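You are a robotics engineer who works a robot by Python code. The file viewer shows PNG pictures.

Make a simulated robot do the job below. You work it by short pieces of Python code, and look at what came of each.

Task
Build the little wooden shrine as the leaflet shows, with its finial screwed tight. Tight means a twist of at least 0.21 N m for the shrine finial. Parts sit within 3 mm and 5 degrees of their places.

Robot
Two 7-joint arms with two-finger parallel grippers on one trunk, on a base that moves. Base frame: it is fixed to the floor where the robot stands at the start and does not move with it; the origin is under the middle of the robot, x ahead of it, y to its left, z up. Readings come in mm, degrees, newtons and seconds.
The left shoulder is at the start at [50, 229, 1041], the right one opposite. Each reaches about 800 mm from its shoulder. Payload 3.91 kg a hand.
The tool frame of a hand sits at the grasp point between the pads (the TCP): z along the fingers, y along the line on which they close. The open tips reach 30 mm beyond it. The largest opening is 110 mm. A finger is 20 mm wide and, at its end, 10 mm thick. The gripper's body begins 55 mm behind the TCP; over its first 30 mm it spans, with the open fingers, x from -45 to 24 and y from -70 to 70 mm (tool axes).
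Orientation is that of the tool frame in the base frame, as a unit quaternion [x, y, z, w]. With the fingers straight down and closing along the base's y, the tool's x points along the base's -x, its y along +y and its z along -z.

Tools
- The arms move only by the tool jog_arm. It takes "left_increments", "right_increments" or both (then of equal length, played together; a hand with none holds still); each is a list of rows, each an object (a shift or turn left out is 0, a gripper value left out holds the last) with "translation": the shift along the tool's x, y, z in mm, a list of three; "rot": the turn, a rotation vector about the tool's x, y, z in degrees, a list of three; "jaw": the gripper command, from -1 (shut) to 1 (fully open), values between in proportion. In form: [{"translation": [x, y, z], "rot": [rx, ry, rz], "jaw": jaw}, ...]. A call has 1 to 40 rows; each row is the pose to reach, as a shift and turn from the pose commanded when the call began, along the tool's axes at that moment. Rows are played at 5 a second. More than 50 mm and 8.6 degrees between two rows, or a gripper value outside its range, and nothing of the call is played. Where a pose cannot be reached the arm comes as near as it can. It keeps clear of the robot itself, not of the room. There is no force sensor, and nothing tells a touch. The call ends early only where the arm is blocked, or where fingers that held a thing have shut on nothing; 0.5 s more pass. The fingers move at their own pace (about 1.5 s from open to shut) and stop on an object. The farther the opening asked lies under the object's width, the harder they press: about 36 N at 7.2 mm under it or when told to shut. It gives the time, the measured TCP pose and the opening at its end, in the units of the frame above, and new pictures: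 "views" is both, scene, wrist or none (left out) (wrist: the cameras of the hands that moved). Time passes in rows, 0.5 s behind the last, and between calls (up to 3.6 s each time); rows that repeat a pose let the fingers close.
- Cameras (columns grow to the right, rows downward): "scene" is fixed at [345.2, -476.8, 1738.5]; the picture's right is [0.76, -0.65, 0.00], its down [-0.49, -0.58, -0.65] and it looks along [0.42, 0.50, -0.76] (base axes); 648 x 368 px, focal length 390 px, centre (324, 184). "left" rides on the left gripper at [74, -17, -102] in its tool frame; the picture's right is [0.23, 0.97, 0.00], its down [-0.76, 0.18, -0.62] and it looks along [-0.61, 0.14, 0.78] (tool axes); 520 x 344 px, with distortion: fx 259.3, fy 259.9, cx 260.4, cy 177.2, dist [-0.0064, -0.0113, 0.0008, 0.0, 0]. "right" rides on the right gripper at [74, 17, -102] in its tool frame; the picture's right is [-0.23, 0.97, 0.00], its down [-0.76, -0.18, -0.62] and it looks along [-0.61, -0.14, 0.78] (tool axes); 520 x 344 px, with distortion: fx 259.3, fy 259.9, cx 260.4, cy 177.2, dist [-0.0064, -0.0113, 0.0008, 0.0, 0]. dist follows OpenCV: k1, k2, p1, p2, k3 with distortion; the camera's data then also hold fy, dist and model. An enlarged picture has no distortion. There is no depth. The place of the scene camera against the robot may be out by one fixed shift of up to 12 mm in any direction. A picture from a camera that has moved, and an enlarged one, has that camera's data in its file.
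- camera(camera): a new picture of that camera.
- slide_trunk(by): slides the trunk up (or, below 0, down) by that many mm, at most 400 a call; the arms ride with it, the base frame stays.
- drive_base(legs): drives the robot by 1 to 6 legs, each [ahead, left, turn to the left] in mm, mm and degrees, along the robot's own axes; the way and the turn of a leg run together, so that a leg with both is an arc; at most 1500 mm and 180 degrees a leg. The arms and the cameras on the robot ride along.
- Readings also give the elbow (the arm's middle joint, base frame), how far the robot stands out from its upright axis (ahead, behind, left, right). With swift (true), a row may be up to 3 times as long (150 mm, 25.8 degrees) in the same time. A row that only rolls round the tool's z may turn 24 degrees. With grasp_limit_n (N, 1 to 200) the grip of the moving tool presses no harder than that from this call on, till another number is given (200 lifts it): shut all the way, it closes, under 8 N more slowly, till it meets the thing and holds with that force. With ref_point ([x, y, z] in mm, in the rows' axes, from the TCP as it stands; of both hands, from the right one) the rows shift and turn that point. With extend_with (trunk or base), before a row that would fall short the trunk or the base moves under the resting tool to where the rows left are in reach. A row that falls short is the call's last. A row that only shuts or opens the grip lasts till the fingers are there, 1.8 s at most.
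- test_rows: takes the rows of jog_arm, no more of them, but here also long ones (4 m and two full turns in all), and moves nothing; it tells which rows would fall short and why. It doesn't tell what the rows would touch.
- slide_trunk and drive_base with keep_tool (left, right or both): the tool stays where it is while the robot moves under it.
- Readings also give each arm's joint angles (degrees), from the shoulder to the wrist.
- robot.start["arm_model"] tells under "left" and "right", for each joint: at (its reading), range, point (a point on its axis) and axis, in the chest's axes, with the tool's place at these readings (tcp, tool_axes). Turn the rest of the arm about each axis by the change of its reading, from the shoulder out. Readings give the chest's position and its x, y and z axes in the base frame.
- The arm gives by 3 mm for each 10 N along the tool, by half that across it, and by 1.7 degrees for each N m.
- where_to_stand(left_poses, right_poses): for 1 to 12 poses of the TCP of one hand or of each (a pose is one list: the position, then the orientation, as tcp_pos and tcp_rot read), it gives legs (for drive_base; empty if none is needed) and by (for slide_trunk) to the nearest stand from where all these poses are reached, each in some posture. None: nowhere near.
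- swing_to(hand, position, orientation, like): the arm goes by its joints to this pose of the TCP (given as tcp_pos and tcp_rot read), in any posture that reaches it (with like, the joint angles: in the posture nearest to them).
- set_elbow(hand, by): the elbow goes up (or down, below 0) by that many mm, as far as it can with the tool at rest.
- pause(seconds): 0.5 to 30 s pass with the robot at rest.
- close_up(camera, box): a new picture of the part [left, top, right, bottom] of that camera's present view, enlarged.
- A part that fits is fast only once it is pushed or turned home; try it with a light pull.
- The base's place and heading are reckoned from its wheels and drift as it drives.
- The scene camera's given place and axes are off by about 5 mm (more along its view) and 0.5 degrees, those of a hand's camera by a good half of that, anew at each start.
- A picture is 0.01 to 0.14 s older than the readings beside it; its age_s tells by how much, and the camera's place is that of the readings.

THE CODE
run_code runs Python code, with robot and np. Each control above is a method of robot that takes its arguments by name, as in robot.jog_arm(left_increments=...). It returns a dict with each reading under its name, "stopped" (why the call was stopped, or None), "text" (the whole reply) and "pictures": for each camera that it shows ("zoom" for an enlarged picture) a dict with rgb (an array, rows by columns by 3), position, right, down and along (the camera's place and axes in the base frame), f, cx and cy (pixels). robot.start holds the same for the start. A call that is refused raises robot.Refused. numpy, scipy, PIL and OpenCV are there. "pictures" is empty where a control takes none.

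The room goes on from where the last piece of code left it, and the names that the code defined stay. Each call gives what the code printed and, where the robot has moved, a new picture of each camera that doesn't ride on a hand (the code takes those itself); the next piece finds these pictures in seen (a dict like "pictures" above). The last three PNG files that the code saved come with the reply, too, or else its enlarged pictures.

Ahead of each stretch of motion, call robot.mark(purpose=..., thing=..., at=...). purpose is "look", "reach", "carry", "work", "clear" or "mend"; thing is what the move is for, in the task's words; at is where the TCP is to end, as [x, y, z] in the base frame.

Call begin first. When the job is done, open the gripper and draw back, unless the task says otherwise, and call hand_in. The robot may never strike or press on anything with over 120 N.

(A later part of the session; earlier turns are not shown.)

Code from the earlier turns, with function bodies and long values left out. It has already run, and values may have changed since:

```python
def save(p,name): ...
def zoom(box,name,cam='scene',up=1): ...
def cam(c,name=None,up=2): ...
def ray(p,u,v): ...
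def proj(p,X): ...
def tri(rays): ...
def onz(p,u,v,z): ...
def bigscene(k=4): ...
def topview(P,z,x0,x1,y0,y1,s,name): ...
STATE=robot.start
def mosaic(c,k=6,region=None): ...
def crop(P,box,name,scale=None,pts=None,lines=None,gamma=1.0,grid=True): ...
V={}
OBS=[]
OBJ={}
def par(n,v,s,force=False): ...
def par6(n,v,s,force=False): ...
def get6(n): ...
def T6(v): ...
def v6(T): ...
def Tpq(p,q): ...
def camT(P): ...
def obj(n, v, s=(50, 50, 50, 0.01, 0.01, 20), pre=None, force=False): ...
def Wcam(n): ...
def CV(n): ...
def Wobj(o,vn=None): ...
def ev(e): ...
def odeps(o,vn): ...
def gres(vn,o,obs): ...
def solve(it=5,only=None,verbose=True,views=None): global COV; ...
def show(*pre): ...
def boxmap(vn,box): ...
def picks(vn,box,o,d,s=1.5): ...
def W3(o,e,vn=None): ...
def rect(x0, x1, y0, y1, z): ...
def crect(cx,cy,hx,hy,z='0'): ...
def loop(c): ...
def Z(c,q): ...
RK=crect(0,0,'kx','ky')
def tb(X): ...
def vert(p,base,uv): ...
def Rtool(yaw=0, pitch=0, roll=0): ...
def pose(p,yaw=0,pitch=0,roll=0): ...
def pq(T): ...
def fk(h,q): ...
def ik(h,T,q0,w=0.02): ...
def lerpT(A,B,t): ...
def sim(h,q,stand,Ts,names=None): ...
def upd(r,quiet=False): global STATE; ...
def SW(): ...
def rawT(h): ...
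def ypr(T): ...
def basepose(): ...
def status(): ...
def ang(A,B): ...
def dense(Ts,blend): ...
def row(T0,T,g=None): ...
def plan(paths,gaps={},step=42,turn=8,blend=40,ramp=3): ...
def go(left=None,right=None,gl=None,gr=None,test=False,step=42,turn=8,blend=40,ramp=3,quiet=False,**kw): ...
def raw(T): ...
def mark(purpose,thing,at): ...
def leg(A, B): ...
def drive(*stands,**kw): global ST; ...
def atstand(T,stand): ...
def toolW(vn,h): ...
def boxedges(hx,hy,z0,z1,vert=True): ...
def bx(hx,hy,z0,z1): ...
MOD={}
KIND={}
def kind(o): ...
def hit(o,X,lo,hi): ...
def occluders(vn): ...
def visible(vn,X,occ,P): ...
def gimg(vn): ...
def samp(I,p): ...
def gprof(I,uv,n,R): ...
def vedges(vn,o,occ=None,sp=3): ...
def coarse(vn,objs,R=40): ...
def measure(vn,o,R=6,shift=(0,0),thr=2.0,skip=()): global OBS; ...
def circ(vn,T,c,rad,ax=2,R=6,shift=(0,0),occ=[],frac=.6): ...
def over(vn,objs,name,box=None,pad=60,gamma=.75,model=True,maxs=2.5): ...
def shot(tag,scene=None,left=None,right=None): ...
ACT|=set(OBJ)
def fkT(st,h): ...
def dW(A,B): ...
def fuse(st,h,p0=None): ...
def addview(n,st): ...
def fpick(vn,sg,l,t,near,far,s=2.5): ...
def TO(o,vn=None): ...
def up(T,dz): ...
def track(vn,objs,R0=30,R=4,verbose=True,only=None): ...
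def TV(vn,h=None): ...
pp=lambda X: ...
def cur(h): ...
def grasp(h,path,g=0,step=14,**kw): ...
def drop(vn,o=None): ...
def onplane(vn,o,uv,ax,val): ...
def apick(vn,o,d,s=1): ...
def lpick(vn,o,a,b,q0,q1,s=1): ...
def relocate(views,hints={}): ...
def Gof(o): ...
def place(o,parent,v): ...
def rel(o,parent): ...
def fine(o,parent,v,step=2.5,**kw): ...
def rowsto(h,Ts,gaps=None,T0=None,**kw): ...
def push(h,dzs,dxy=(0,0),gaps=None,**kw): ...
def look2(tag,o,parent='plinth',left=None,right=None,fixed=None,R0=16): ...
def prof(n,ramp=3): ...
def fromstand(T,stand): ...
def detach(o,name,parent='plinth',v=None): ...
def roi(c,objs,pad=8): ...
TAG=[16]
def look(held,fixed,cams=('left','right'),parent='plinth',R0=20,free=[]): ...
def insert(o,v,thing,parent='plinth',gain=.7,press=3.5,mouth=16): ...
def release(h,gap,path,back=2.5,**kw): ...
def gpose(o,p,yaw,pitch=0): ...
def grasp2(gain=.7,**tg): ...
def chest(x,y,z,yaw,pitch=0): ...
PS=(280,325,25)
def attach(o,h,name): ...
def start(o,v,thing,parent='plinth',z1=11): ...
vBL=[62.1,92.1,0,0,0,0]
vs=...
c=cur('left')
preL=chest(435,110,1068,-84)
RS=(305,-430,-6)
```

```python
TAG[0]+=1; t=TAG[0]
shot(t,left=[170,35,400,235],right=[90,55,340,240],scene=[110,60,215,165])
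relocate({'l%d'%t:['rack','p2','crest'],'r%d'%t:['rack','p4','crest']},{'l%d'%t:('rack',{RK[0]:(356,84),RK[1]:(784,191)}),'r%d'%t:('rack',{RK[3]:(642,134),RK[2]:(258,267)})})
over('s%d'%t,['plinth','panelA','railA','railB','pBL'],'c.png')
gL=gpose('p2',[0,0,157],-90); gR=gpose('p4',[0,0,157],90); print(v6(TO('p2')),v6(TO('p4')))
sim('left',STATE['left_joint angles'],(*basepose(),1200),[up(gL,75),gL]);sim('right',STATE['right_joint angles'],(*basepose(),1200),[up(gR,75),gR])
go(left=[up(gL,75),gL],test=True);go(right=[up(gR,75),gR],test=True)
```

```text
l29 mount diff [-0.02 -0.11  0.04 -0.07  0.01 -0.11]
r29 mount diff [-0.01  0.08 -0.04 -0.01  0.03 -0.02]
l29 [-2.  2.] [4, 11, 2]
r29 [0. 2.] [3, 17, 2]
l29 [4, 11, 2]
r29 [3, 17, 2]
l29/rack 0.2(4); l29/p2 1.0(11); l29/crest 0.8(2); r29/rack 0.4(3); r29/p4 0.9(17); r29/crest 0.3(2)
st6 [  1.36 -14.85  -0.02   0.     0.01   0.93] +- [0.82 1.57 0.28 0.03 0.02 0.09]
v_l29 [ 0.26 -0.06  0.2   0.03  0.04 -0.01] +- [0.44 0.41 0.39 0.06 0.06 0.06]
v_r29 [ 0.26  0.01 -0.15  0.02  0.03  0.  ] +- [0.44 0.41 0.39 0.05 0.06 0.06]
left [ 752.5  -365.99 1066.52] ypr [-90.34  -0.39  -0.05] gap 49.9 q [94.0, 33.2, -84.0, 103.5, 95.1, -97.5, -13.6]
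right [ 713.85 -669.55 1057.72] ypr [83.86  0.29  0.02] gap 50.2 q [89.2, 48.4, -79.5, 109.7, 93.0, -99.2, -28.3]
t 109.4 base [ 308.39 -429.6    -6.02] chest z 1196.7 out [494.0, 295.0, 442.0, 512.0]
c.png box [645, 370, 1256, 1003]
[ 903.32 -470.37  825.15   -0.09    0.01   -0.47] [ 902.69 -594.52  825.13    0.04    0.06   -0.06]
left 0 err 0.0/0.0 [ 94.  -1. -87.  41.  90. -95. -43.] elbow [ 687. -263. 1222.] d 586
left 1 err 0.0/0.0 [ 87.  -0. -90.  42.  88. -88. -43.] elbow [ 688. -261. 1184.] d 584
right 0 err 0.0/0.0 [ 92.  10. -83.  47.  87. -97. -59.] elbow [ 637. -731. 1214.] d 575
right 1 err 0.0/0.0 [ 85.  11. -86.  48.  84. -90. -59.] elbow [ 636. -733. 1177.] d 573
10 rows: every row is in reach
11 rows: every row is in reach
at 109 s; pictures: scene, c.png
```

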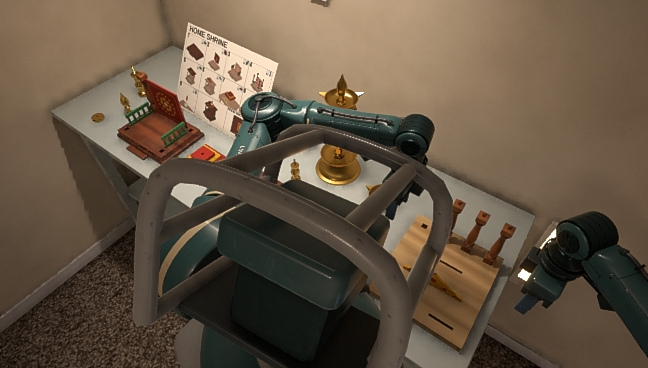

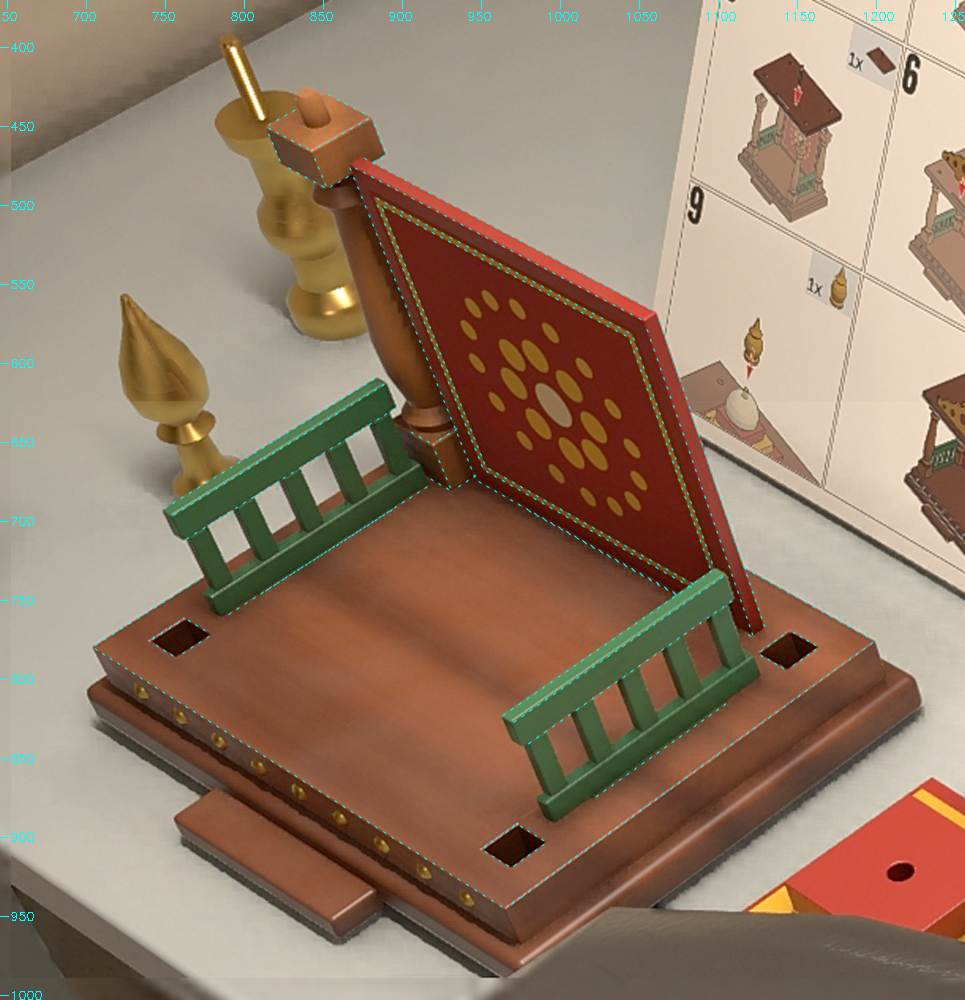

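```python
RKO=lambda:[o for o in ('rack','p2','p3','p4','crest') if o in ACT]
mark('reach','pillar',gL)
go(left=[up(gL,75),up(gL,40)],gl=50)
look(None,RKO(),cams=['left']); d=dW(cur('left'),gL); print(d); assert np.abs(d[:2]).max()<4
grasp2(left=gL)
look(None,RKO(),cams=['left']); assert 20<STATE['left_finger_gap']<28
attach('p2','left','p2h')
mark('reach','pillar',gR)
go(left=[up(cur('left'),75),chest(430,160,1112,-115)],right=[pose([800,-650,1062],87),up(gR,75),up(gR,40)],gr=50,blend=35,ramp=4,step=34)
vs=look(None,RKO(),cams=['right']); d=dW(cur('right'),gR); print(d)
over(vs[0],RKO(),'a.png')
```

```text
left [ 902.73 -469.9  1022.36] ypr [-90.34  -0.1   -0.24] gap 49.9 q [90.1, -0.9, -85.7, 40.6, 86.9, -93.1, -43.0]
right [ 714.02 -670.03 1057.63] ypr [83.84  0.33 -0.02] gap 50.2 q [89.2, 48.4, -79.5, 109.7, 93.0, -99.2, -28.3]
t 111.6 base [ 308.35 -429.79   -6.02] chest z 1197.0 out [655.0, 295.0, 295.0, 512.0]
 miss left [-0.61  0.23  0.21] [0.11 0.24 0.13]
l30 mount diff [-0.25 -0.13 -0.14 -0.02  0.01  0.03]
l30 shift [-4. -6.] {'rack': 3, 'p2': 11, 'p3': 9, 'p4': 2, 'crest': 2}
l30/rack 0.3(3); l30/p2 0.7(11); l30/p3 0.8(9); l30/p4 0.6(2); l30/crest 0.6(2)
[-0.08 -0.35 40.05  0.08  0.18  0.12]
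{'left': (array([-1.41, -0.01, -0.01, -0.31,  0.04,  0.04]), 25.1)}
l31 mount diff [ 0.01  0.21 -0.01 -0.04  0.02 -0.05]
l31 shift [-10.  -6.] {'rack': 3, 'p2': 10, 'p3': 1, 'p4': 0, 'crest': 2}
l31/rack 0.3(3); l31/p2 0.8(10); l31/p3 0.3(1); l31/crest 0.8(2)
p2h [   1.06   -0.07  156.85 -179.8    -0.11   90.07]
left [ 752.25 -315.88 1113.17] ypr [-121.09   -0.22   -0.12] gap 25.0 q [95.2, 40.9, -77.8, 105.6, 98.1, -104.1, -49.1]
right [ 901.84 -594.61 1022.27] ypr [89.8   0.18 -0.02] gap 50.2 q [88.0, 10.7, -82.3, 48.1, 83.8, -94.0, -58.6]
t 116.6 base [ 308.35 -429.79   -6.02] chest z 1201.1 out [667.0, 295.0, 482.0, 334.0]
 miss left [-0.51 -0.12  1.17] [ 0.24 -0.01 -0.07]
 miss right [-1.    0.01  0.15] [ 0.18 -0.02 -0.14]
r32 mount diff [ 0.02 -0.29 -0.13  0.02  0.    0.07]
r32 shift [ 4. -2.] {'rack': 3, 'p3': 4, 'p4': 10, 'crest': 2}
r32/rack 0.6(3); r32/p3 0.9(4); r32/p4 0.8(10); r32/crest 0.3(2)
[-0.17  0.22 40.36  0.19 -0.02 -0.14]
a.png box [1283, -44, 3162, 1268]
at 117 s; pictures: scene, a.png
```

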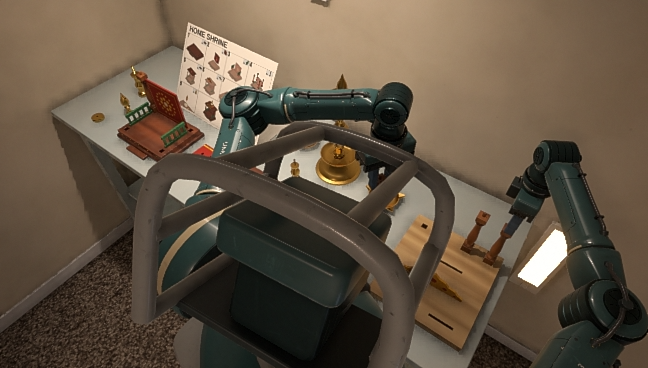

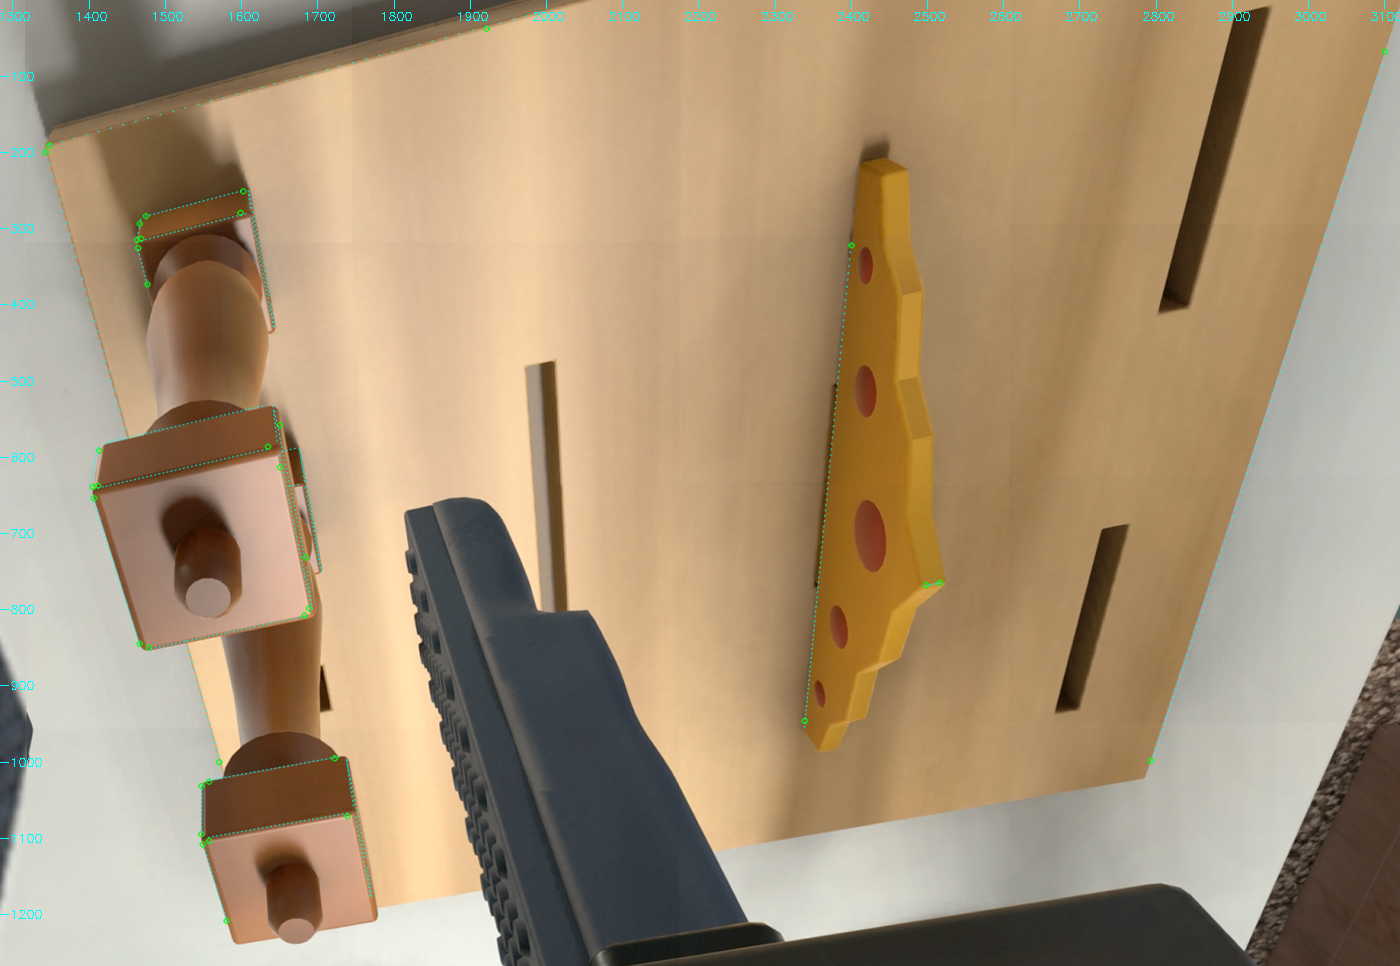

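```python
grasp2(right=gR)
look(None,RKO(),cams=['right']); assert 20<STATE['right_finger_gap']<28
attach('p4','right','p4h')
mark('carry','pillar',place('p4h','plinth',[62.1,-92.1,0,0,0,0]))
go(right=[up(cur('right'),75),chest(440,-150,1112,65)],blend=35,ramp=4,step=36)
r=drive((296,-50,9.5),PS)
cam('left','a.png');cam('right','b.png');
```

```text
{'right': (array([-0.14, -0.22, -0.49, -0.13, -0.39,  0.3 ]), 25.0)}
r33 mount diff [ 0.1  -0.04 -0.05 -0.    0.04  0.02]
r33 shift [0. 2.] {'rack': 3, 'p3': 0, 'p4': 7, 'crest': 2}
r33/rack 0.6(3); r33/p4 0.8(7); r33/crest 0.5(2)
p4h [  -0.88    0.8   156.17 -179.81   -0.41  -89.69]
left [ 752.49 -316.05 1112.94] ypr [-121.12   -0.22   -0.12] gap 25.0 q [95.2, 40.8, -77.8, 105.6, 98.1, -104.1, -49.1]
right [ 729.83 -624.28 1113.71] ypr [58.95 -0.38  0.42] gap 25.0 q [97.4, 38.5, -80.7, 102.3, 99.2, -102.6, 0.4]
t 121.4 base [ 308.35 -429.79   -6.02] chest z 1200.8 out [503.0, 295.0, 482.0, 470.0]
 miss right [-0.36  0.82  1.71] [-0.11  0.56 -0.03]
legs [[ -0.81 381.16  15.52]
 [ 96.22 363.99  15.5 ]]
left [ 603.49  636.69 1111.45] ypr [-89.91  -0.08  -0.1 ] gap 25.0 q [95.2, 40.8, -77.8, 105.5, 98.2, -104.1, -49.1]
right [ 745.03  362.41 1114.14] ypr [90.27 -0.32  0.37] gap 24.9 q [97.4, 38.4, -80.7, 102.2, 99.2, -102.6, 0.3]
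t 128.5 base [284.54 306.13  25.28] chest z 1200.8 out [503.0, 295.0, 483.0, 469.0]
at 128 s; pictures: scene, a.png, b.png
```

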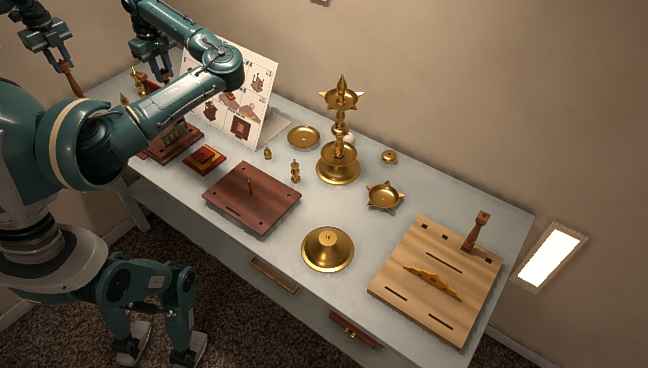

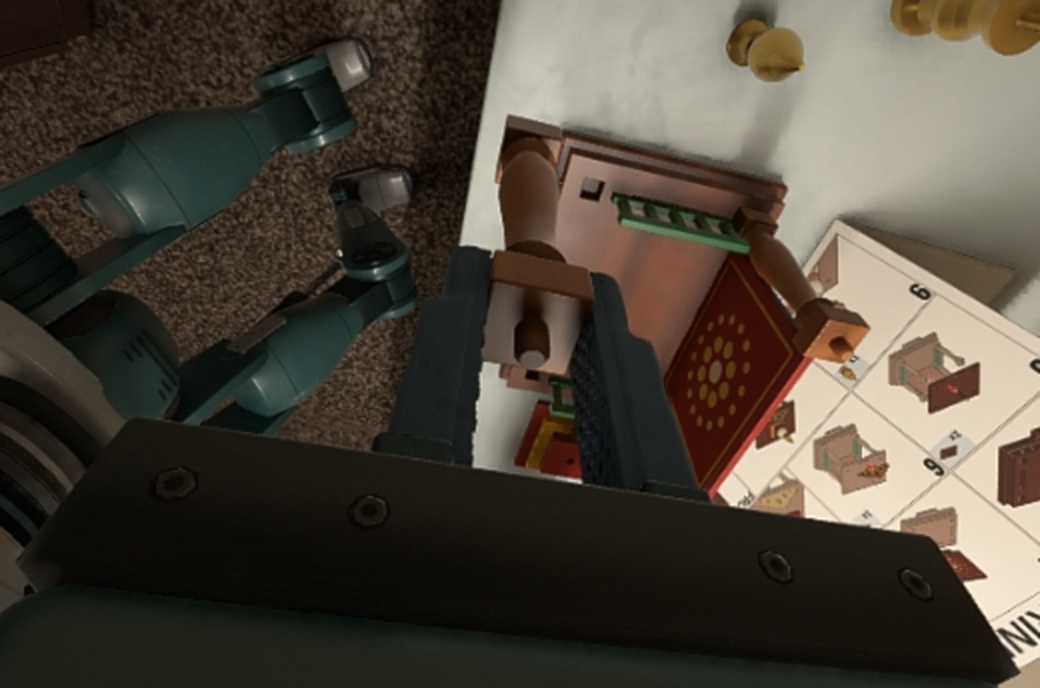

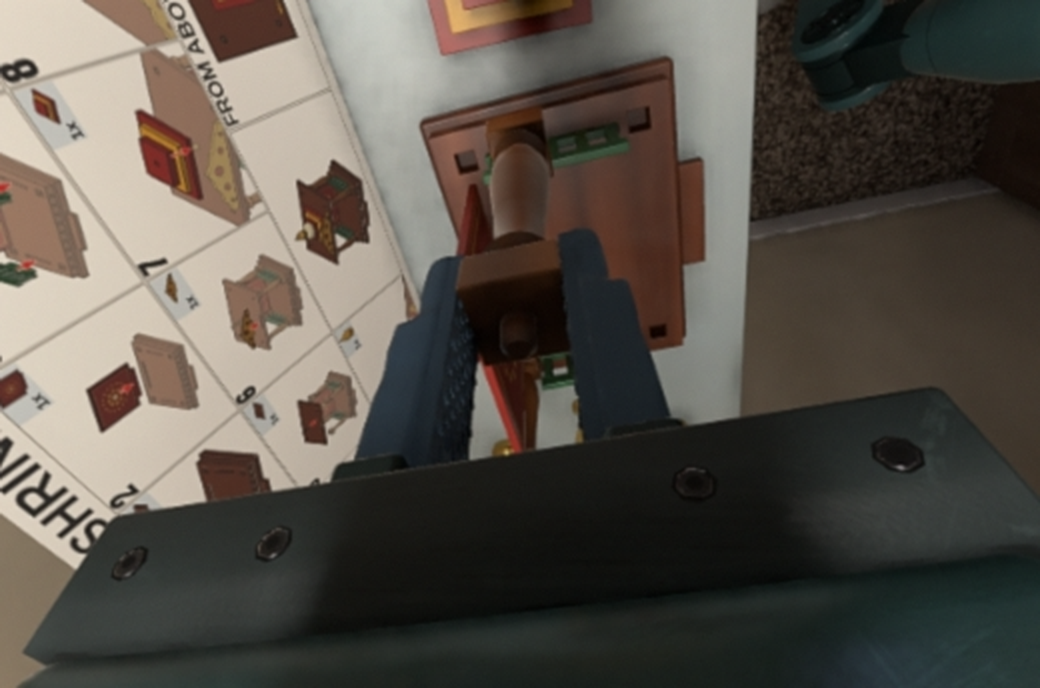

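```python
TAG[0]+=1; t=TAG[0]
shot(t,left=[240,50,440,245],right=[205,25,350,200])
SH=lambda:[o for o in ('plinth','panelA','railA','railB','pBL','pFL','pBR','pFR') if o in ACT]
relocate({'l%d'%t:SH(),'r%d'%t:SH()},{'l%d'%t:('plinth',{'-hx,hy,0':(592,188)}),'r%d'%t:('plinth',{'hx,-hy,0':(466,161),'-hx,-hy,0':(638,119),'-hx,hy,0':(658,331)})})
for R in (7,4):
    measure('l%d'%t,'p2h',R); measure('r%d'%t,'p4h',R); solve(5,only=['o_p2h','o_p4h'],verbose=R==4)
show('o_p2h','o_p4h','o_pBL')
vFL=[-62.1,92.1,0,0,0,0]; vBR=[62.1,-92.1,0,0,0,0]; vFR=[-62.1,-92.1,0,0,0,0]
go(left=[place('p2h','plinth',[-72,97,48,0,0,0]),place('p2h','plinth',[-63,92.1,22,0,0,0])],right=[place('p4h','plinth',[66,-112,85,0,0,0]),place('p4h','plinth',[67,-99,42,0,0,0]),place('p4h','plinth',[62.9,-93.1,22,0,0,0])],step=30,blend=[20,12])
vs=look(['p2h','p4h'],SH())
for vn,n in zip(vs,'ab'): over(vn,SH()+['p2h','p4h'],n+'.png')
```

```text
l34 mount diff [ 0.18 -0.02 -0.29 -0.02  0.    0.02]
r34 mount diff [ 0.09  0.06 -0.02  0.    0.06 -0.06]
l34 [-6.  0.] [13, 10, 7, 5, 16]
r34 [0. 2.] [13, 9, 4, 5, 3]
l34 [13, 10, 7, 5, 16]
r34 [13, 10, 4, 5, 3]
l34/plinth 1.5(13); l34/panelA 0.8(10); l34/railA 1.0(7); l34/railB 1.0(5); l34/pBL 1.0(16); r34/plinth 2.1(13); r34/panelA 0.7(10); r34/railA 0.2(4); r34/railB 0.6(5); r34/pBL 1.2(3)
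st7 [-9.14  5.91  0.08  0.01 -0.    0.68] +- [0.98 0.92 0.27 0.02 0.03 0.06]
v_l34 [ 0.13  0.04 -0.43  0.01  0.02  0.02] +- [0.42 0.4  0.37 0.04 0.05 0.05]
v_r34 [ 0.02 -0.3  -0.05  0.07  0.04  0.  ] +- [0.42 0.4  0.37 0.05 0.05 0.05]
left [ 601.04  656.97 1112.22] ypr [-90.18  -0.11  -0.03] gap 25.0 q [95.2, 40.8, -77.8, 105.5, 98.2, -104.1, -49.1]
right [ 741.08  381.28 1114.24] ypr [90.08 -0.4   0.4 ] gap 24.9 q [97.4, 38.4, -80.7, 102.2, 99.2, -102.6, 0.3]
t 128.5 base [280.68 327.52  25.03] chest z 1200.8 out [503.0, 295.0, 483.0, 469.0]
l34/p2h 0.8(10); r34/p4h 0.7(7)
o_p2h [-0.4   0.5  -0.04  0.15  0.22 -0.1 ] +- [0.13 0.18 0.24 0.11 0.09 0.38]
o_p4h [ 0.26  0.01  0.06 -0.05  0.07  0.11] +- [0.24 0.17 0.24 0.1  0.52 0.43]
o_pBL [61.71 92.09  0.43 -0.08 -0.1  -0.39] +- [0 0 0 0 0 0]
left [ 662.49  603.24 1016.24] ypr [-89.69   0.47   0.33] gap 25.0 q [85.7, 28.1, -83.6, 96.2, 86.9, -94.2, -47.0]
right [ 786.52  418.3  1014.81] ypr [90.02  0.04 -0.56] gap 24.9 q [88.2, 32.3, -86.9, 90.4, 88.0, -92.0, -7.0]
t 130.6 base [280.69 327.11  25.03] chest z 1200.6 out [560.0, 295.0, 419.0, 441.0]
 miss left [ 0.77 -1.05  0.41] [-0.12 -0.    0.02]
 miss right [-1.13 -1.12 -0.22] [ 0.17 -0.08 -0.28]
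l35 mount diff [ 0.   -0.38  0.08  0.02 -0.03  0.03]
r35 mount diff [ 0.08 -0.37  0.22 -0.05 -0.03 -0.02]
l35 shift [ 2. -2.] {'plinth': 6, 'panelA': 9, 'railA': 6, 'railB': 0, 'pBL': 17}
r35 shift [8. 2.] {'plinth': 12, 'panelA': 2, 'railA': 1, 'railB': 4, 'pBL': 0}
l35/plinth 0.9(6); l35/panelA 0.7(9); l35/railA 1.2(6); l35/pBL 0.8(17); r35/plinth 1.3(12); r35/panelA 0.8(2); r35/railA 0.9(1); r35/railB 0.7(4); l35/p2h 0.9(11); r35/p4h 0.7(7)
rel p2h [-62.59  90.19  22.18  -0.24  -0.11   0.14]  in hand [-0.36  0.44 -0.04  0.08  0.12  0.03]
rel p4h [ 63.72 -94.27  21.88   0.23  -0.15  -0.14]  in hand [0.3  0.21 0.08 0.03 0.04 0.23]
a.png box [1342, 158, 2967, 1470]
b.png box [1320, -44, 2556, 1253]
at 131 s; pictures: scene, a.png, b.png
```

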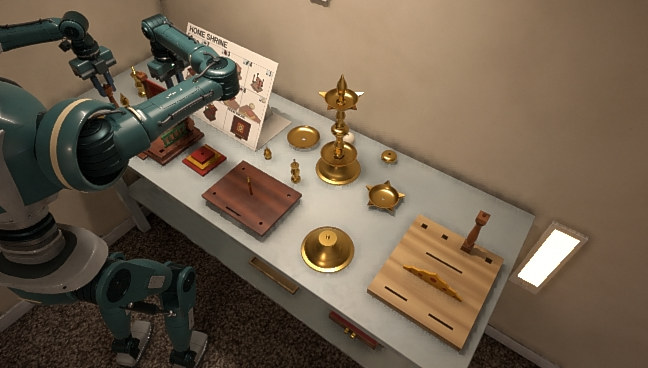

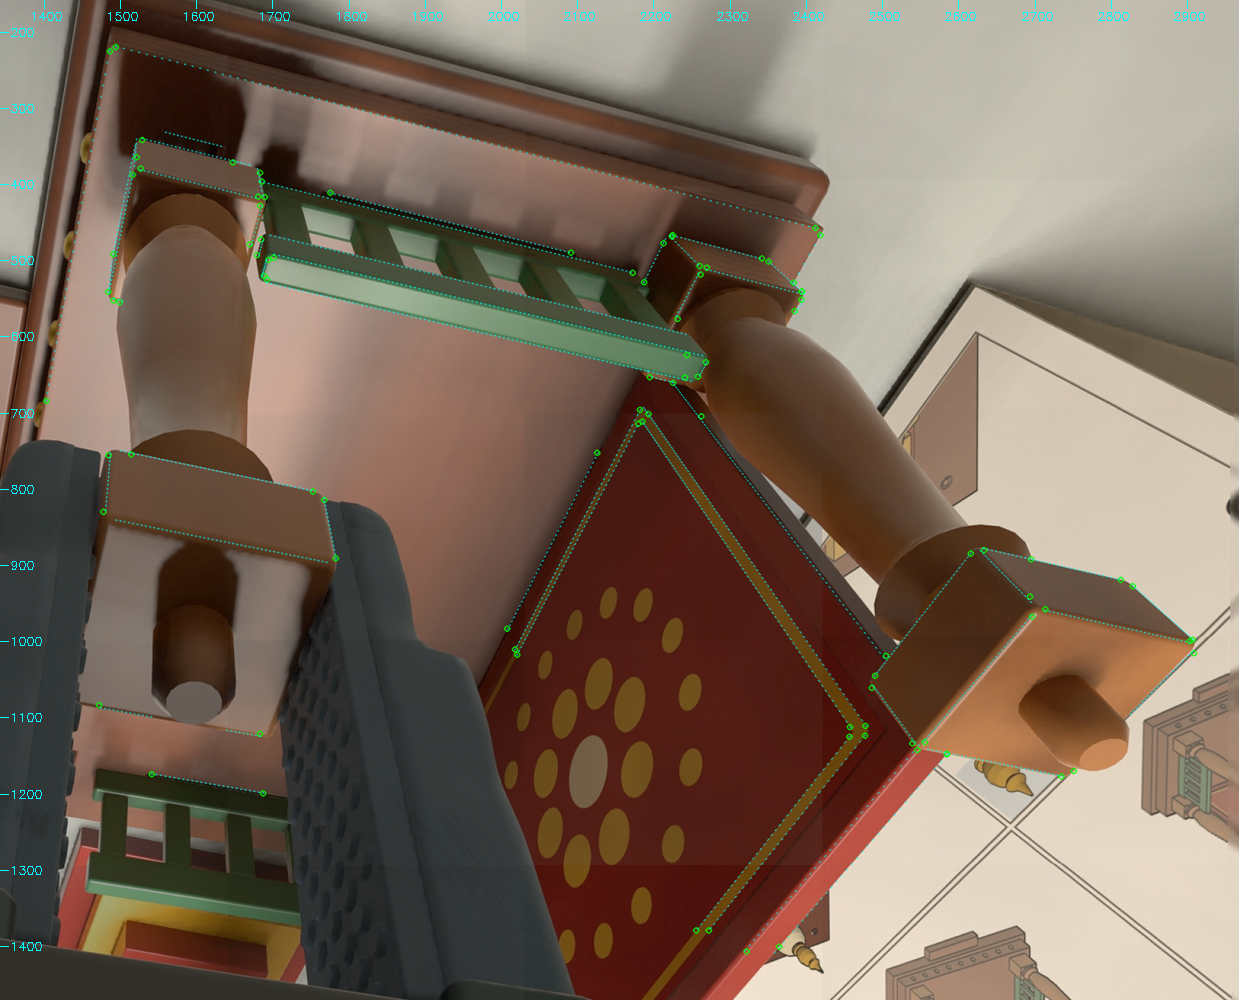

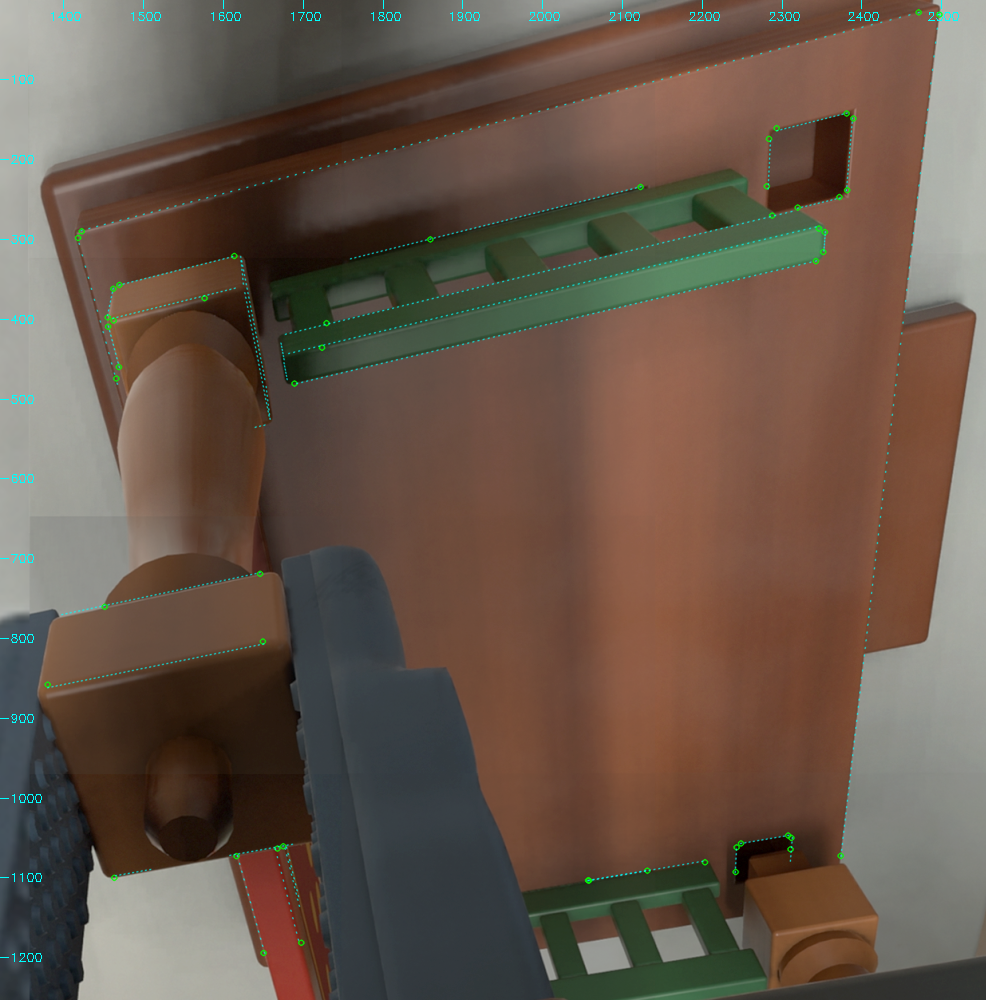

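```python
def seat(o,v,thing,cams):
    start(o,v,thing)
    vs=look(o,SH(),cams=cams)
    assert rel(o,'plinth')[2]<12.5
    insert(o,v,thing,gain=.4)
    return look(o,SH(),cams=cams)
vs=seat('p4h',vBR,'pillar',['right']); over(vs[0],SH()+['p4h'],'b.png')
vs=seat('p2h',vFL,'pillar',['left']); over(vs[0],SH()+['p2h'],'a.png')
```

```text
miss right [-1.11  0.72 -0.78  0.17  0.1   0.26] gap 24.9 t 132.1
r36 mount diff [-0.09 -0.18 -0.05 -0.05  0.06  0.03]
r36 shift [6. 0.] {'plinth': 9, 'panelA': 2, 'railA': 0, 'railB': 4, 'pBL': 0}
r36/plinth 1.5(9); r36/panelA 0.7(2); r36/railB 0.7(4); r36/p4h 0.6(7)
rel p4h [ 62.45 -91.86  10.58   0.15  -0.02   0.23]  in hand [0.33 0.24 0.09 0.04 0.03 0.29]
 miss right [-0.54  1.36  5.33  0.    0.27  0.13] gap 24.9 t 133.3
r37 mount diff [ 0.14 -0.23  0.17  0.05 -0.05  0.03]
r37 shift [ 6. 12.] {'plinth': 8, 'panelA': 2, 'railA': 0, 'railB': 4, 'pBL': 0}
r37/plinth 1.5(8); r37/panelA 0.6(2); r37/railB 0.8(4); r37/p4h 0.6(7)
rel p4h [ 62.15 -92.46   1.03   0.01   0.13   0.27]  in hand [0.34 0.25 0.1  0.05 0.02 0.32]
b.png box [1322, -39, 2612, 1260]
 miss left [-0.04 -0.72  0.73  0.36  0.27  0.12] gap 25.0 t 134.9
l38 mount diff [ 0.27  0.16  0.03 -0.01  0.08  0.02]
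l38 shift [-4.  0.] {'plinth': 6, 'panelA': 9, 'railA': 6, 'railB': 0, 'pBL': 17}
l38/plinth 1.0(6); l38/panelA 0.7(9); l38/railA 0.9(6); l38/pBL 0.9(17); l38/p2h 0.7(10)
rel p2h [-62.72  92.31  11.32   0.4    0.12   0.24]  in hand [-0.38  0.46  0.02  0.08  0.11  0.09]
 miss left [ 0.42  0.22  3.75 -0.08 -0.01  0.07] gap 25.0 t 136.1
l39 mount diff [-0.38  0.1   0.13 -0.05  0.14  0.04]
l39 shift [2. 0.] {'plinth': 6, 'panelA': 9, 'railA': 6, 'railB': 0, 'pBL': 16}
l39/plinth 1.0(6); l39/panelA 0.7(9); l39/railA 1.2(6); l39/pBL 0.8(16); l39/p2h 0.7(12)
rel p2h [-62.34  92.27   0.15   0.28   0.01   0.22]  in hand [-0.41  0.45  0.07  0.08  0.11  0.13]
a.png box [1339, 203, 3117, 1497]
at 136 s; pictures: scene, b.png, a.png
```

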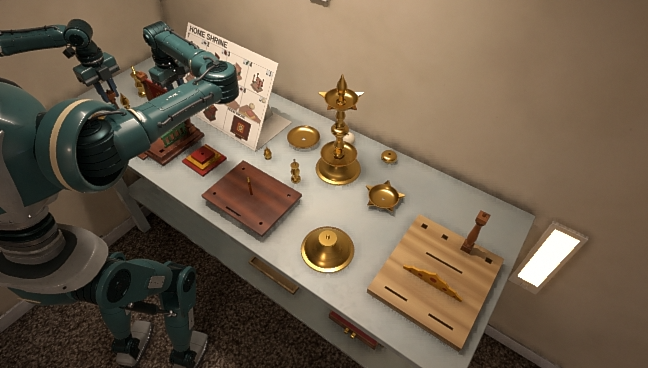

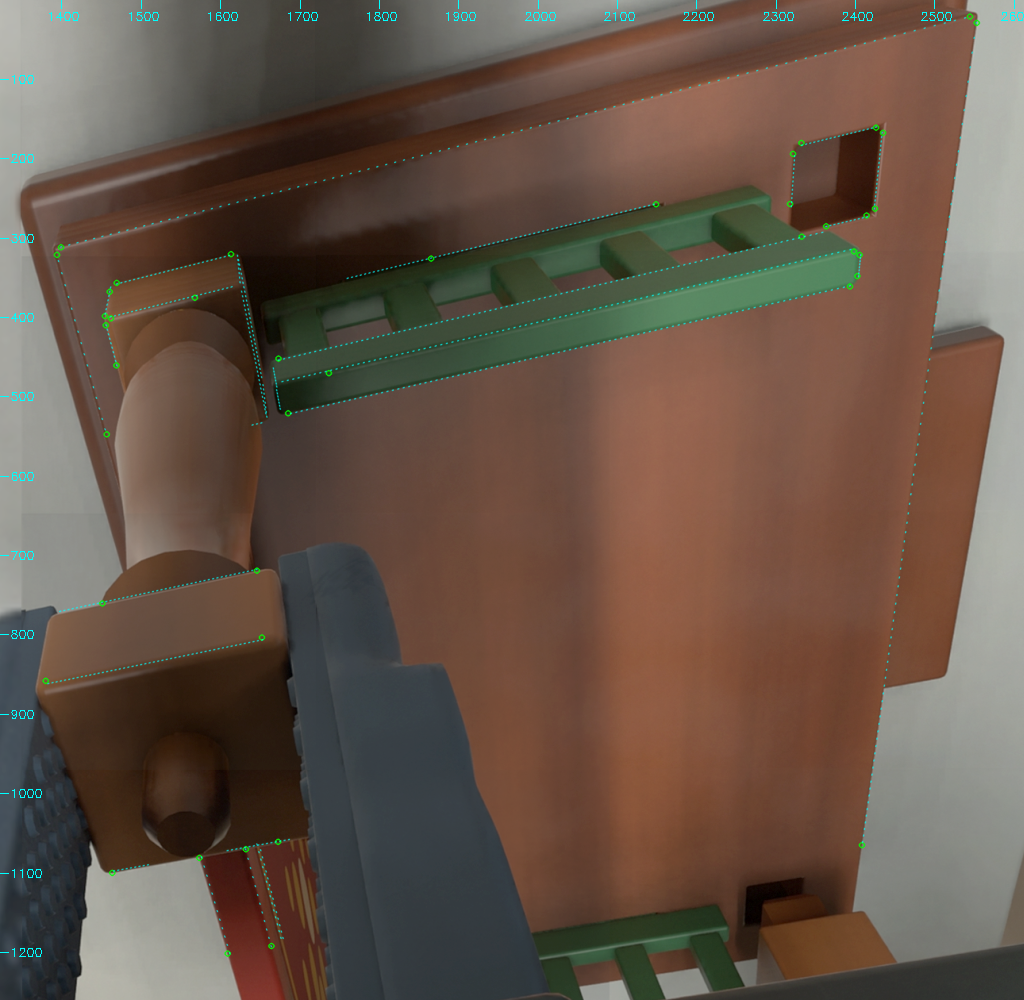

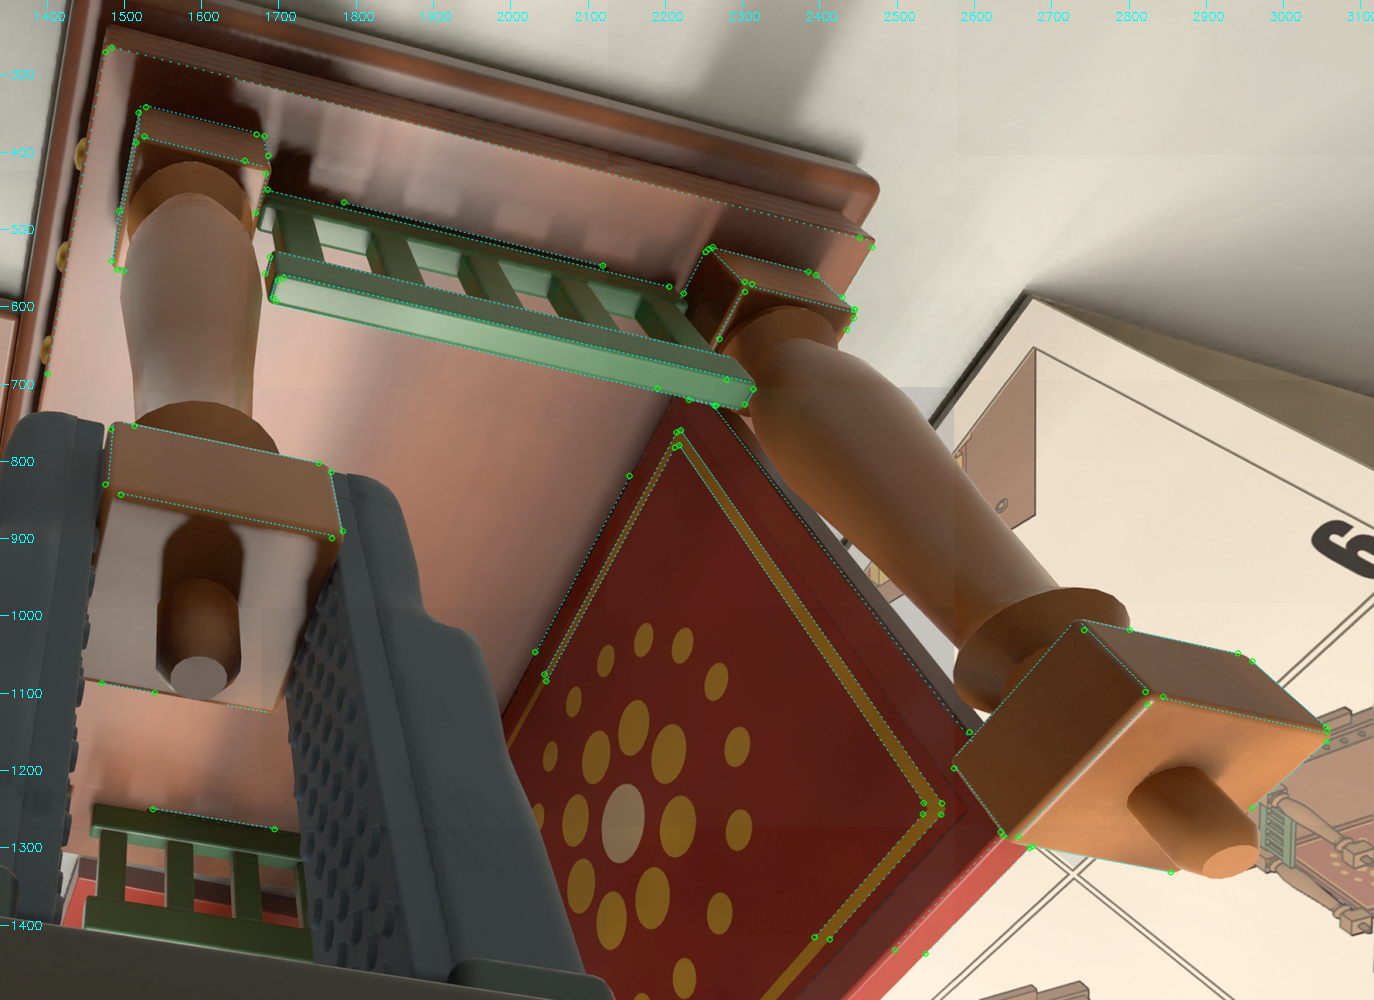

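```python
detach('p2h','pFL',v=vFL); detach('p4h','pBR',v=vBR); KIND['pFL']=KIND['pBR']='p'
preL=chest(435,90,1068,-90); preR=chest(440,-185,1068,90)
mark('clear','pillar',preR)
rows,ps=plan({'left':[up(cur('left'),78),preL],'right':[up(cur('right'),78),preR]},{'left':44,'right':50},34,8,25,3)
for h,g in(('left',44),('right',50)): rows[h+'_increments'].insert(0,{'jaw':g/55-1})
upd(robot.jog_arm(**rows))
RS=(300,-420,0)
mark('reach','pillar',gpose('p3',[0,0,157],90))
r=drive(RS)
cam('left','a.png');cam('right','b.png');
```

```text
left [ 636.22  593.1  1064.36] ypr [-65.31   0.37   0.05] gap 43.6 q [91.2, 29.8, -81.6, 102.0, 93.0, -98.2, -17.9]
right [ 757.62  345.28 1063.2 ] ypr [114.84  -0.15   0.04] gap 49.7 q [92.1, 45.8, -82.9, 106.3, 93.8, -98.0, -29.0]
t 139.0 base [280.69 327.11  25.03] chest z 1199.6 out [498.0, 295.0, 427.0, 501.0]
legs [[-144.17 -739.41  -25.03]]
left [ 733.24 -317.82 1065.  ] ypr [-91.12   0.35   0.11] gap 43.6 q [91.2, 29.8, -81.6, 101.9, 93.0, -98.2, -18.0]
right [ 735.29 -593.13 1062.71] ypr [89.1  -0.15  0.01] gap 49.7 q [92.1, 45.7, -82.9, 106.2, 93.8, -98.0, -28.9]
t 145.7 base [ 294.07 -400.47   -0.47] chest z 1200.7 out [498.0, 295.0, 426.0, 501.0]
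at 146 s; pictures: scene, a.png, b.png
```

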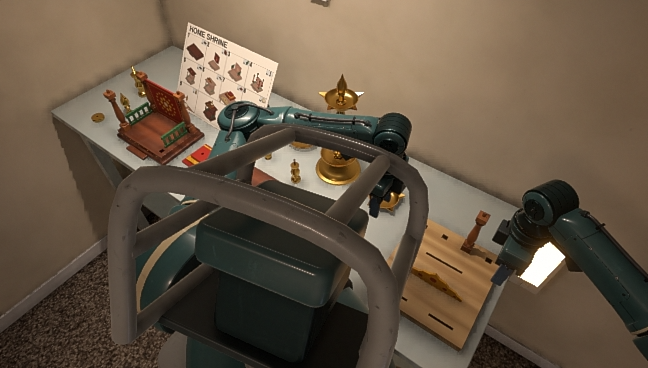

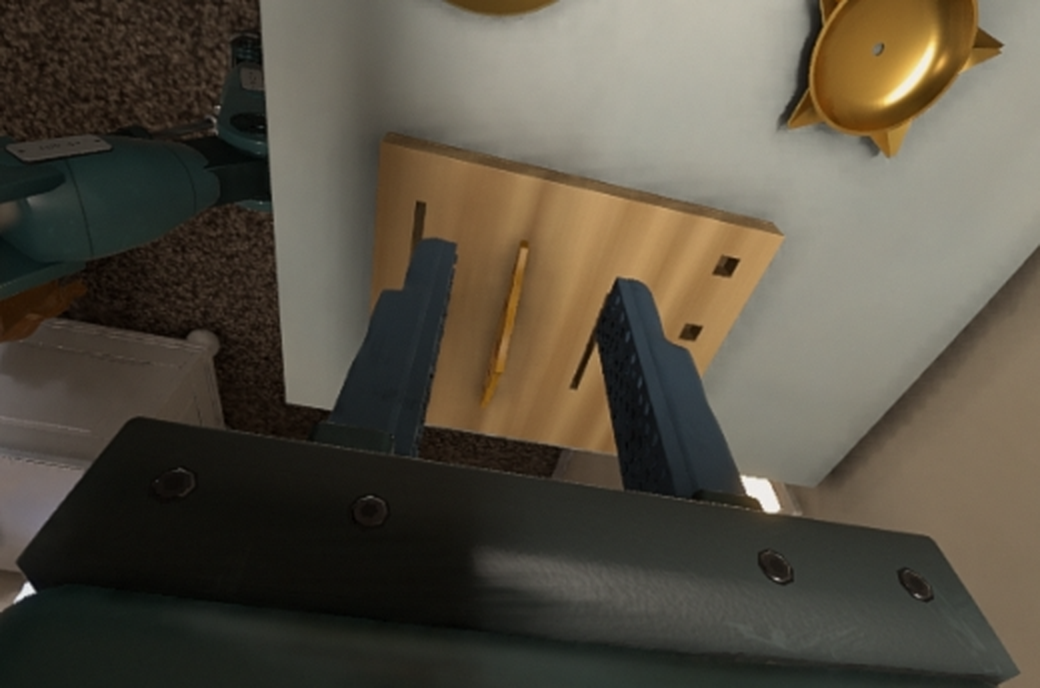

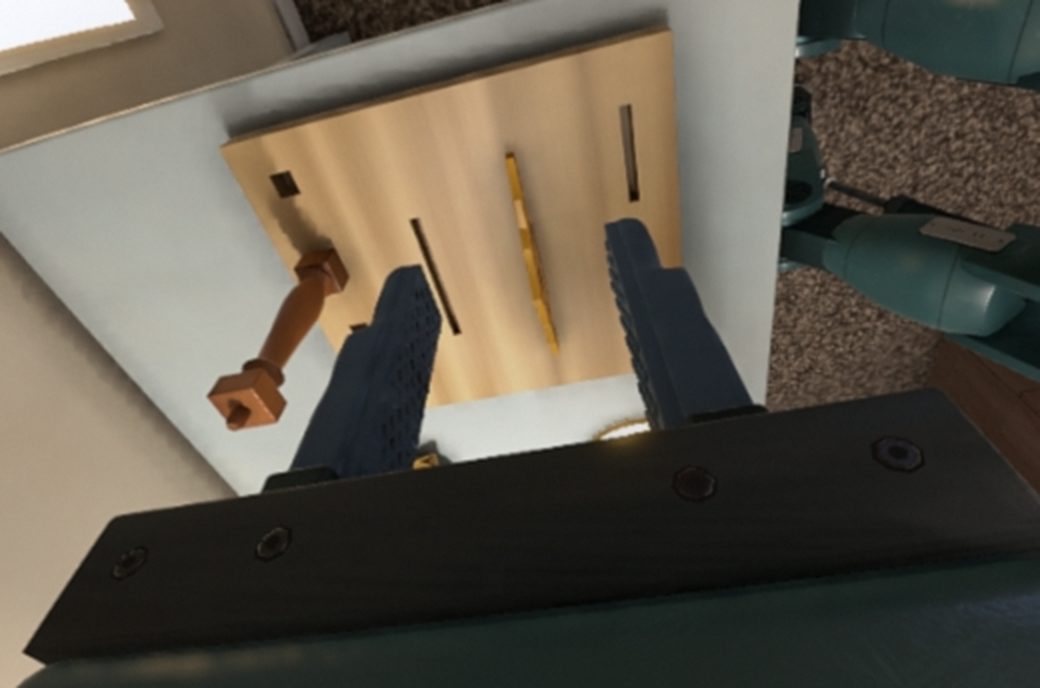

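```python
m=boxmap('s0',[2250,1560,2830,2030])
ol=[onplane('s0','crest',m(q),0,-2.9) for q in ((366,78),(428,100),(474,98),(560,139),(617,141),(697,178))]
dots=[onplane('s0','crest',m(q),0,-3.1) for q in ((448,135),(577,191),(742,256),(887,374),(1009,468))]
print(np.array(ol),np.array(dots))
for i,p in enumerate(ol): par('ey%d'%i,p[1],1); par('ez%d'%i,p[2],1.5)
for i,p in enumerate(dots[:3]): par('dy%d'%i,p[1] if i<2 else 0,1 if i<2 else 1e-3); par('dz%d'%i,p[2],1.5)
E=[('-et,0,eh','et,0,eh')]; B=[]
for sx in('-et','et'):
    E.append((sx+',-ew,0',sx+',ew,0'))
    for sg in('','-'):
        c=['%s,%sew,0'%(sx,sg),'%s,%sew,ez0'%(sx,sg)]+['%s,%sey%d,ez%d'%(sx,sg,i,i) for i in range(1,6)]+[sx+',0,eh']; E+=list(zip(c,c[1:]))
for sg in('','-'):
    E+=[('-et,%sew,%s'%(sg,z),'et,%sew,%s'%(sg,z)) for z in('0','ez0')]+[('-et,%sey%d,ez%d'%(sg,i,i),'et,%sey%d,ez%d'%(sg,i,i)) for i in (2,3,4)]
par('vw',28,.3)
E+=loop(crect(0,0,'tt','vw','-tl'))
MOD['crest']=dict(e=E,b=[bx('et','ew',0,'ez0')]+[bx('et','ey%d'%i,0,'min(ez%d,ez%d)'%(i,min(i+1,5))) for i in range(1,6)]+[bx('et',5,0,'eh-6'),bx('tt','vw','-tl',0)],s=.3,c=[('%s,%sdy%d,dz%d'%(sx,sg,i,i),rad,0) for sx in('-3.1','3.1') for i,rad in enumerate((4,6,9)) for sg in(('','-') if i<2 else ('',))])
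for vn in ('s0','l3','r3','l4','l5','r6','r7','l20','r20','l21','r21','l22','r22','l29','r29','l30','l31','r32','r33'): measure(vn,'crest',4)
print([round(ob['rad'],1) for ob in OBS if ob['o']=='crest' and 'rad' in ob])
TAG[0]+=1; t=TAG[0]
shot(t,left=[180,60,400,235],right=[100,10,345,220],scene=[95,60,215,165])
relocate({'l%d'%t:['rack','crest'],'r%d'%t:['rack','p3','crest']},{'l%d'%t:('rack',{RK[0]:(382,139),RK[1]:(784,237)}),'r%d'%t:('rack',{RK[3]:(671,31),RK[2]:(220,148)})})
V['s%d'%t]['hide']=[[(1180,560),(1400,560),(1400,1100),(1080,1100)]]
for o in SH(): measure('s%d'%t,o,3)
solve(5,only=['o_pBL','o_pFL','o_pBR'],verbose=['s%d'%t]); show('o_pBL','o_pFL','o_pBR','o_crest','et ew eh')
over('s%d'%t,SH(),'c.png'); over('r32',['crest'],'a.png')
```

```text
[[-2.9  79.37 11.87]
 [-2.9  66.31 16.93]
 [-2.9  57.99 26.76]
 [-2.9  39.81 30.01]
 [-2.9  29.75 40.31]
 [-2.9  13.5  43.51]] [[ -3.1   60.25   9.41]
 [ -3.1   33.09  16.42]
 [ -3.1    0.06  27.24]
 [ -3.1  -32.95  16.78]
 [ -3.1  -60.     9.78]]
[np.float64(3.7), np.float64(3.8), np.float64(5.7), np.float64(5.8), np.float64(8.8), np.float64(3.8), np.float64(3.9), np.float64(5.8), np.float64(5.4), np.float64(8.5), np.float64(3.8), np.float64(5.7), np.float64(5.7), np.float64(8.7), np.float64(3.8), np.float64(3.9), np.float64(3.8), np.float64(5.8), np.float64(5.8), np.float64(8.8), np.float64(3.8), np.float64(3.9), np.float64(3.9), np.float64(5.9), np.float64(5.8), np.float64(8.9), np.float64(3.9), np.float64(5.9), np.float64(3.9), np.float64(5.9), np.float64(5.8), np.float64(8.9), np.float64(3.8), np.float64(5.9), np.float64(5.9), np.float64(8.9), np.float64(3.9), np.float64(3.9), np.float64(5.9), np.float64(5.9), np.float64(8.9), np.float64(3.9), np.float64(3.9), np.float64(5.9), np.float64(5.9), np.float64(8.9)]
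l40 mount diff [-0.18  0.18 -0.19 -0.02 -0.02 -0.04]
r40 mount diff [ 0.3  -0.03 -0.25 -0.02 -0.02 -0.02]
l40 [-4.  4.] [3, 29]
r40 [0. 0.] [4, 18, 28]
l40 [3, 29]
r40 [4, 18, 28]
l40/rack 0.1(3); l40/crest 0.6(29); r40/rack 0.3(4); r40/p3 1.0(18); r40/crest 0.9(28)
st8 [ -7.07 -21.82   0.01  -0.     0.     1.57] +- [0.73 1.27 0.28 0.03 0.02 0.07]
v_l40 [ 0.3  -0.35  0.02  0.06  0.05 -0.02] +- [0.42 0.41 0.43 0.06 0.06 0.06]
v_r40 [ 0.15 -0.13 -0.44  0.04  0.01  0.02] +- [0.42 0.42 0.38 0.05 0.05 0.05]
left [ 734.23 -333.19 1064.68] ypr [-90.16   0.3    0.16] gap 43.6 q [91.2, 29.8, -81.6, 101.9, 93.0, -98.2, -18.0]
right [ 739.89 -609.29 1062.88] ypr [90.01 -0.17  0.07] gap 49.7 q [92.1, 45.7, -82.9, 106.2, 93.8, -98.0, -28.9]
t 145.7 base [ 295.84 -423.14    0.42] chest z 1200.7 out [498.0, 295.0, 426.0, 501.0]
s40/pBL 0.6(14); s40/pFL 0.9(15); s40/pBR 0.4(12)
o_pBL [61.92 92.07  0.01  0.01 -0.02 -0.32] +- [0.09 0.06 0.11 0.03 0.05 0.16]
o_pFL [-61.6   92.09   0.28   0.38  -0.09   0.42] +- [0.35 0.77 0.63 0.23 0.13 0.61]
o_pBR [ 61.83 -91.95   0.09   0.13  -0.06   0.28] +- [0.49 0.8  0.72 0.34 0.17 0.68]
o_crest [-37.59  -0.15   0.01   0.05   0.18  -0.02] +- [0 0 0 0 0 0]
et=2.66(0.00) ew=79.69(0.00) eh=53.80(0.00)
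c.png box [557, 370, 1196, 1003]
a.png box [2277, 147, 2582, 1045]
at 146 s; pictures: c.png, a.png
```

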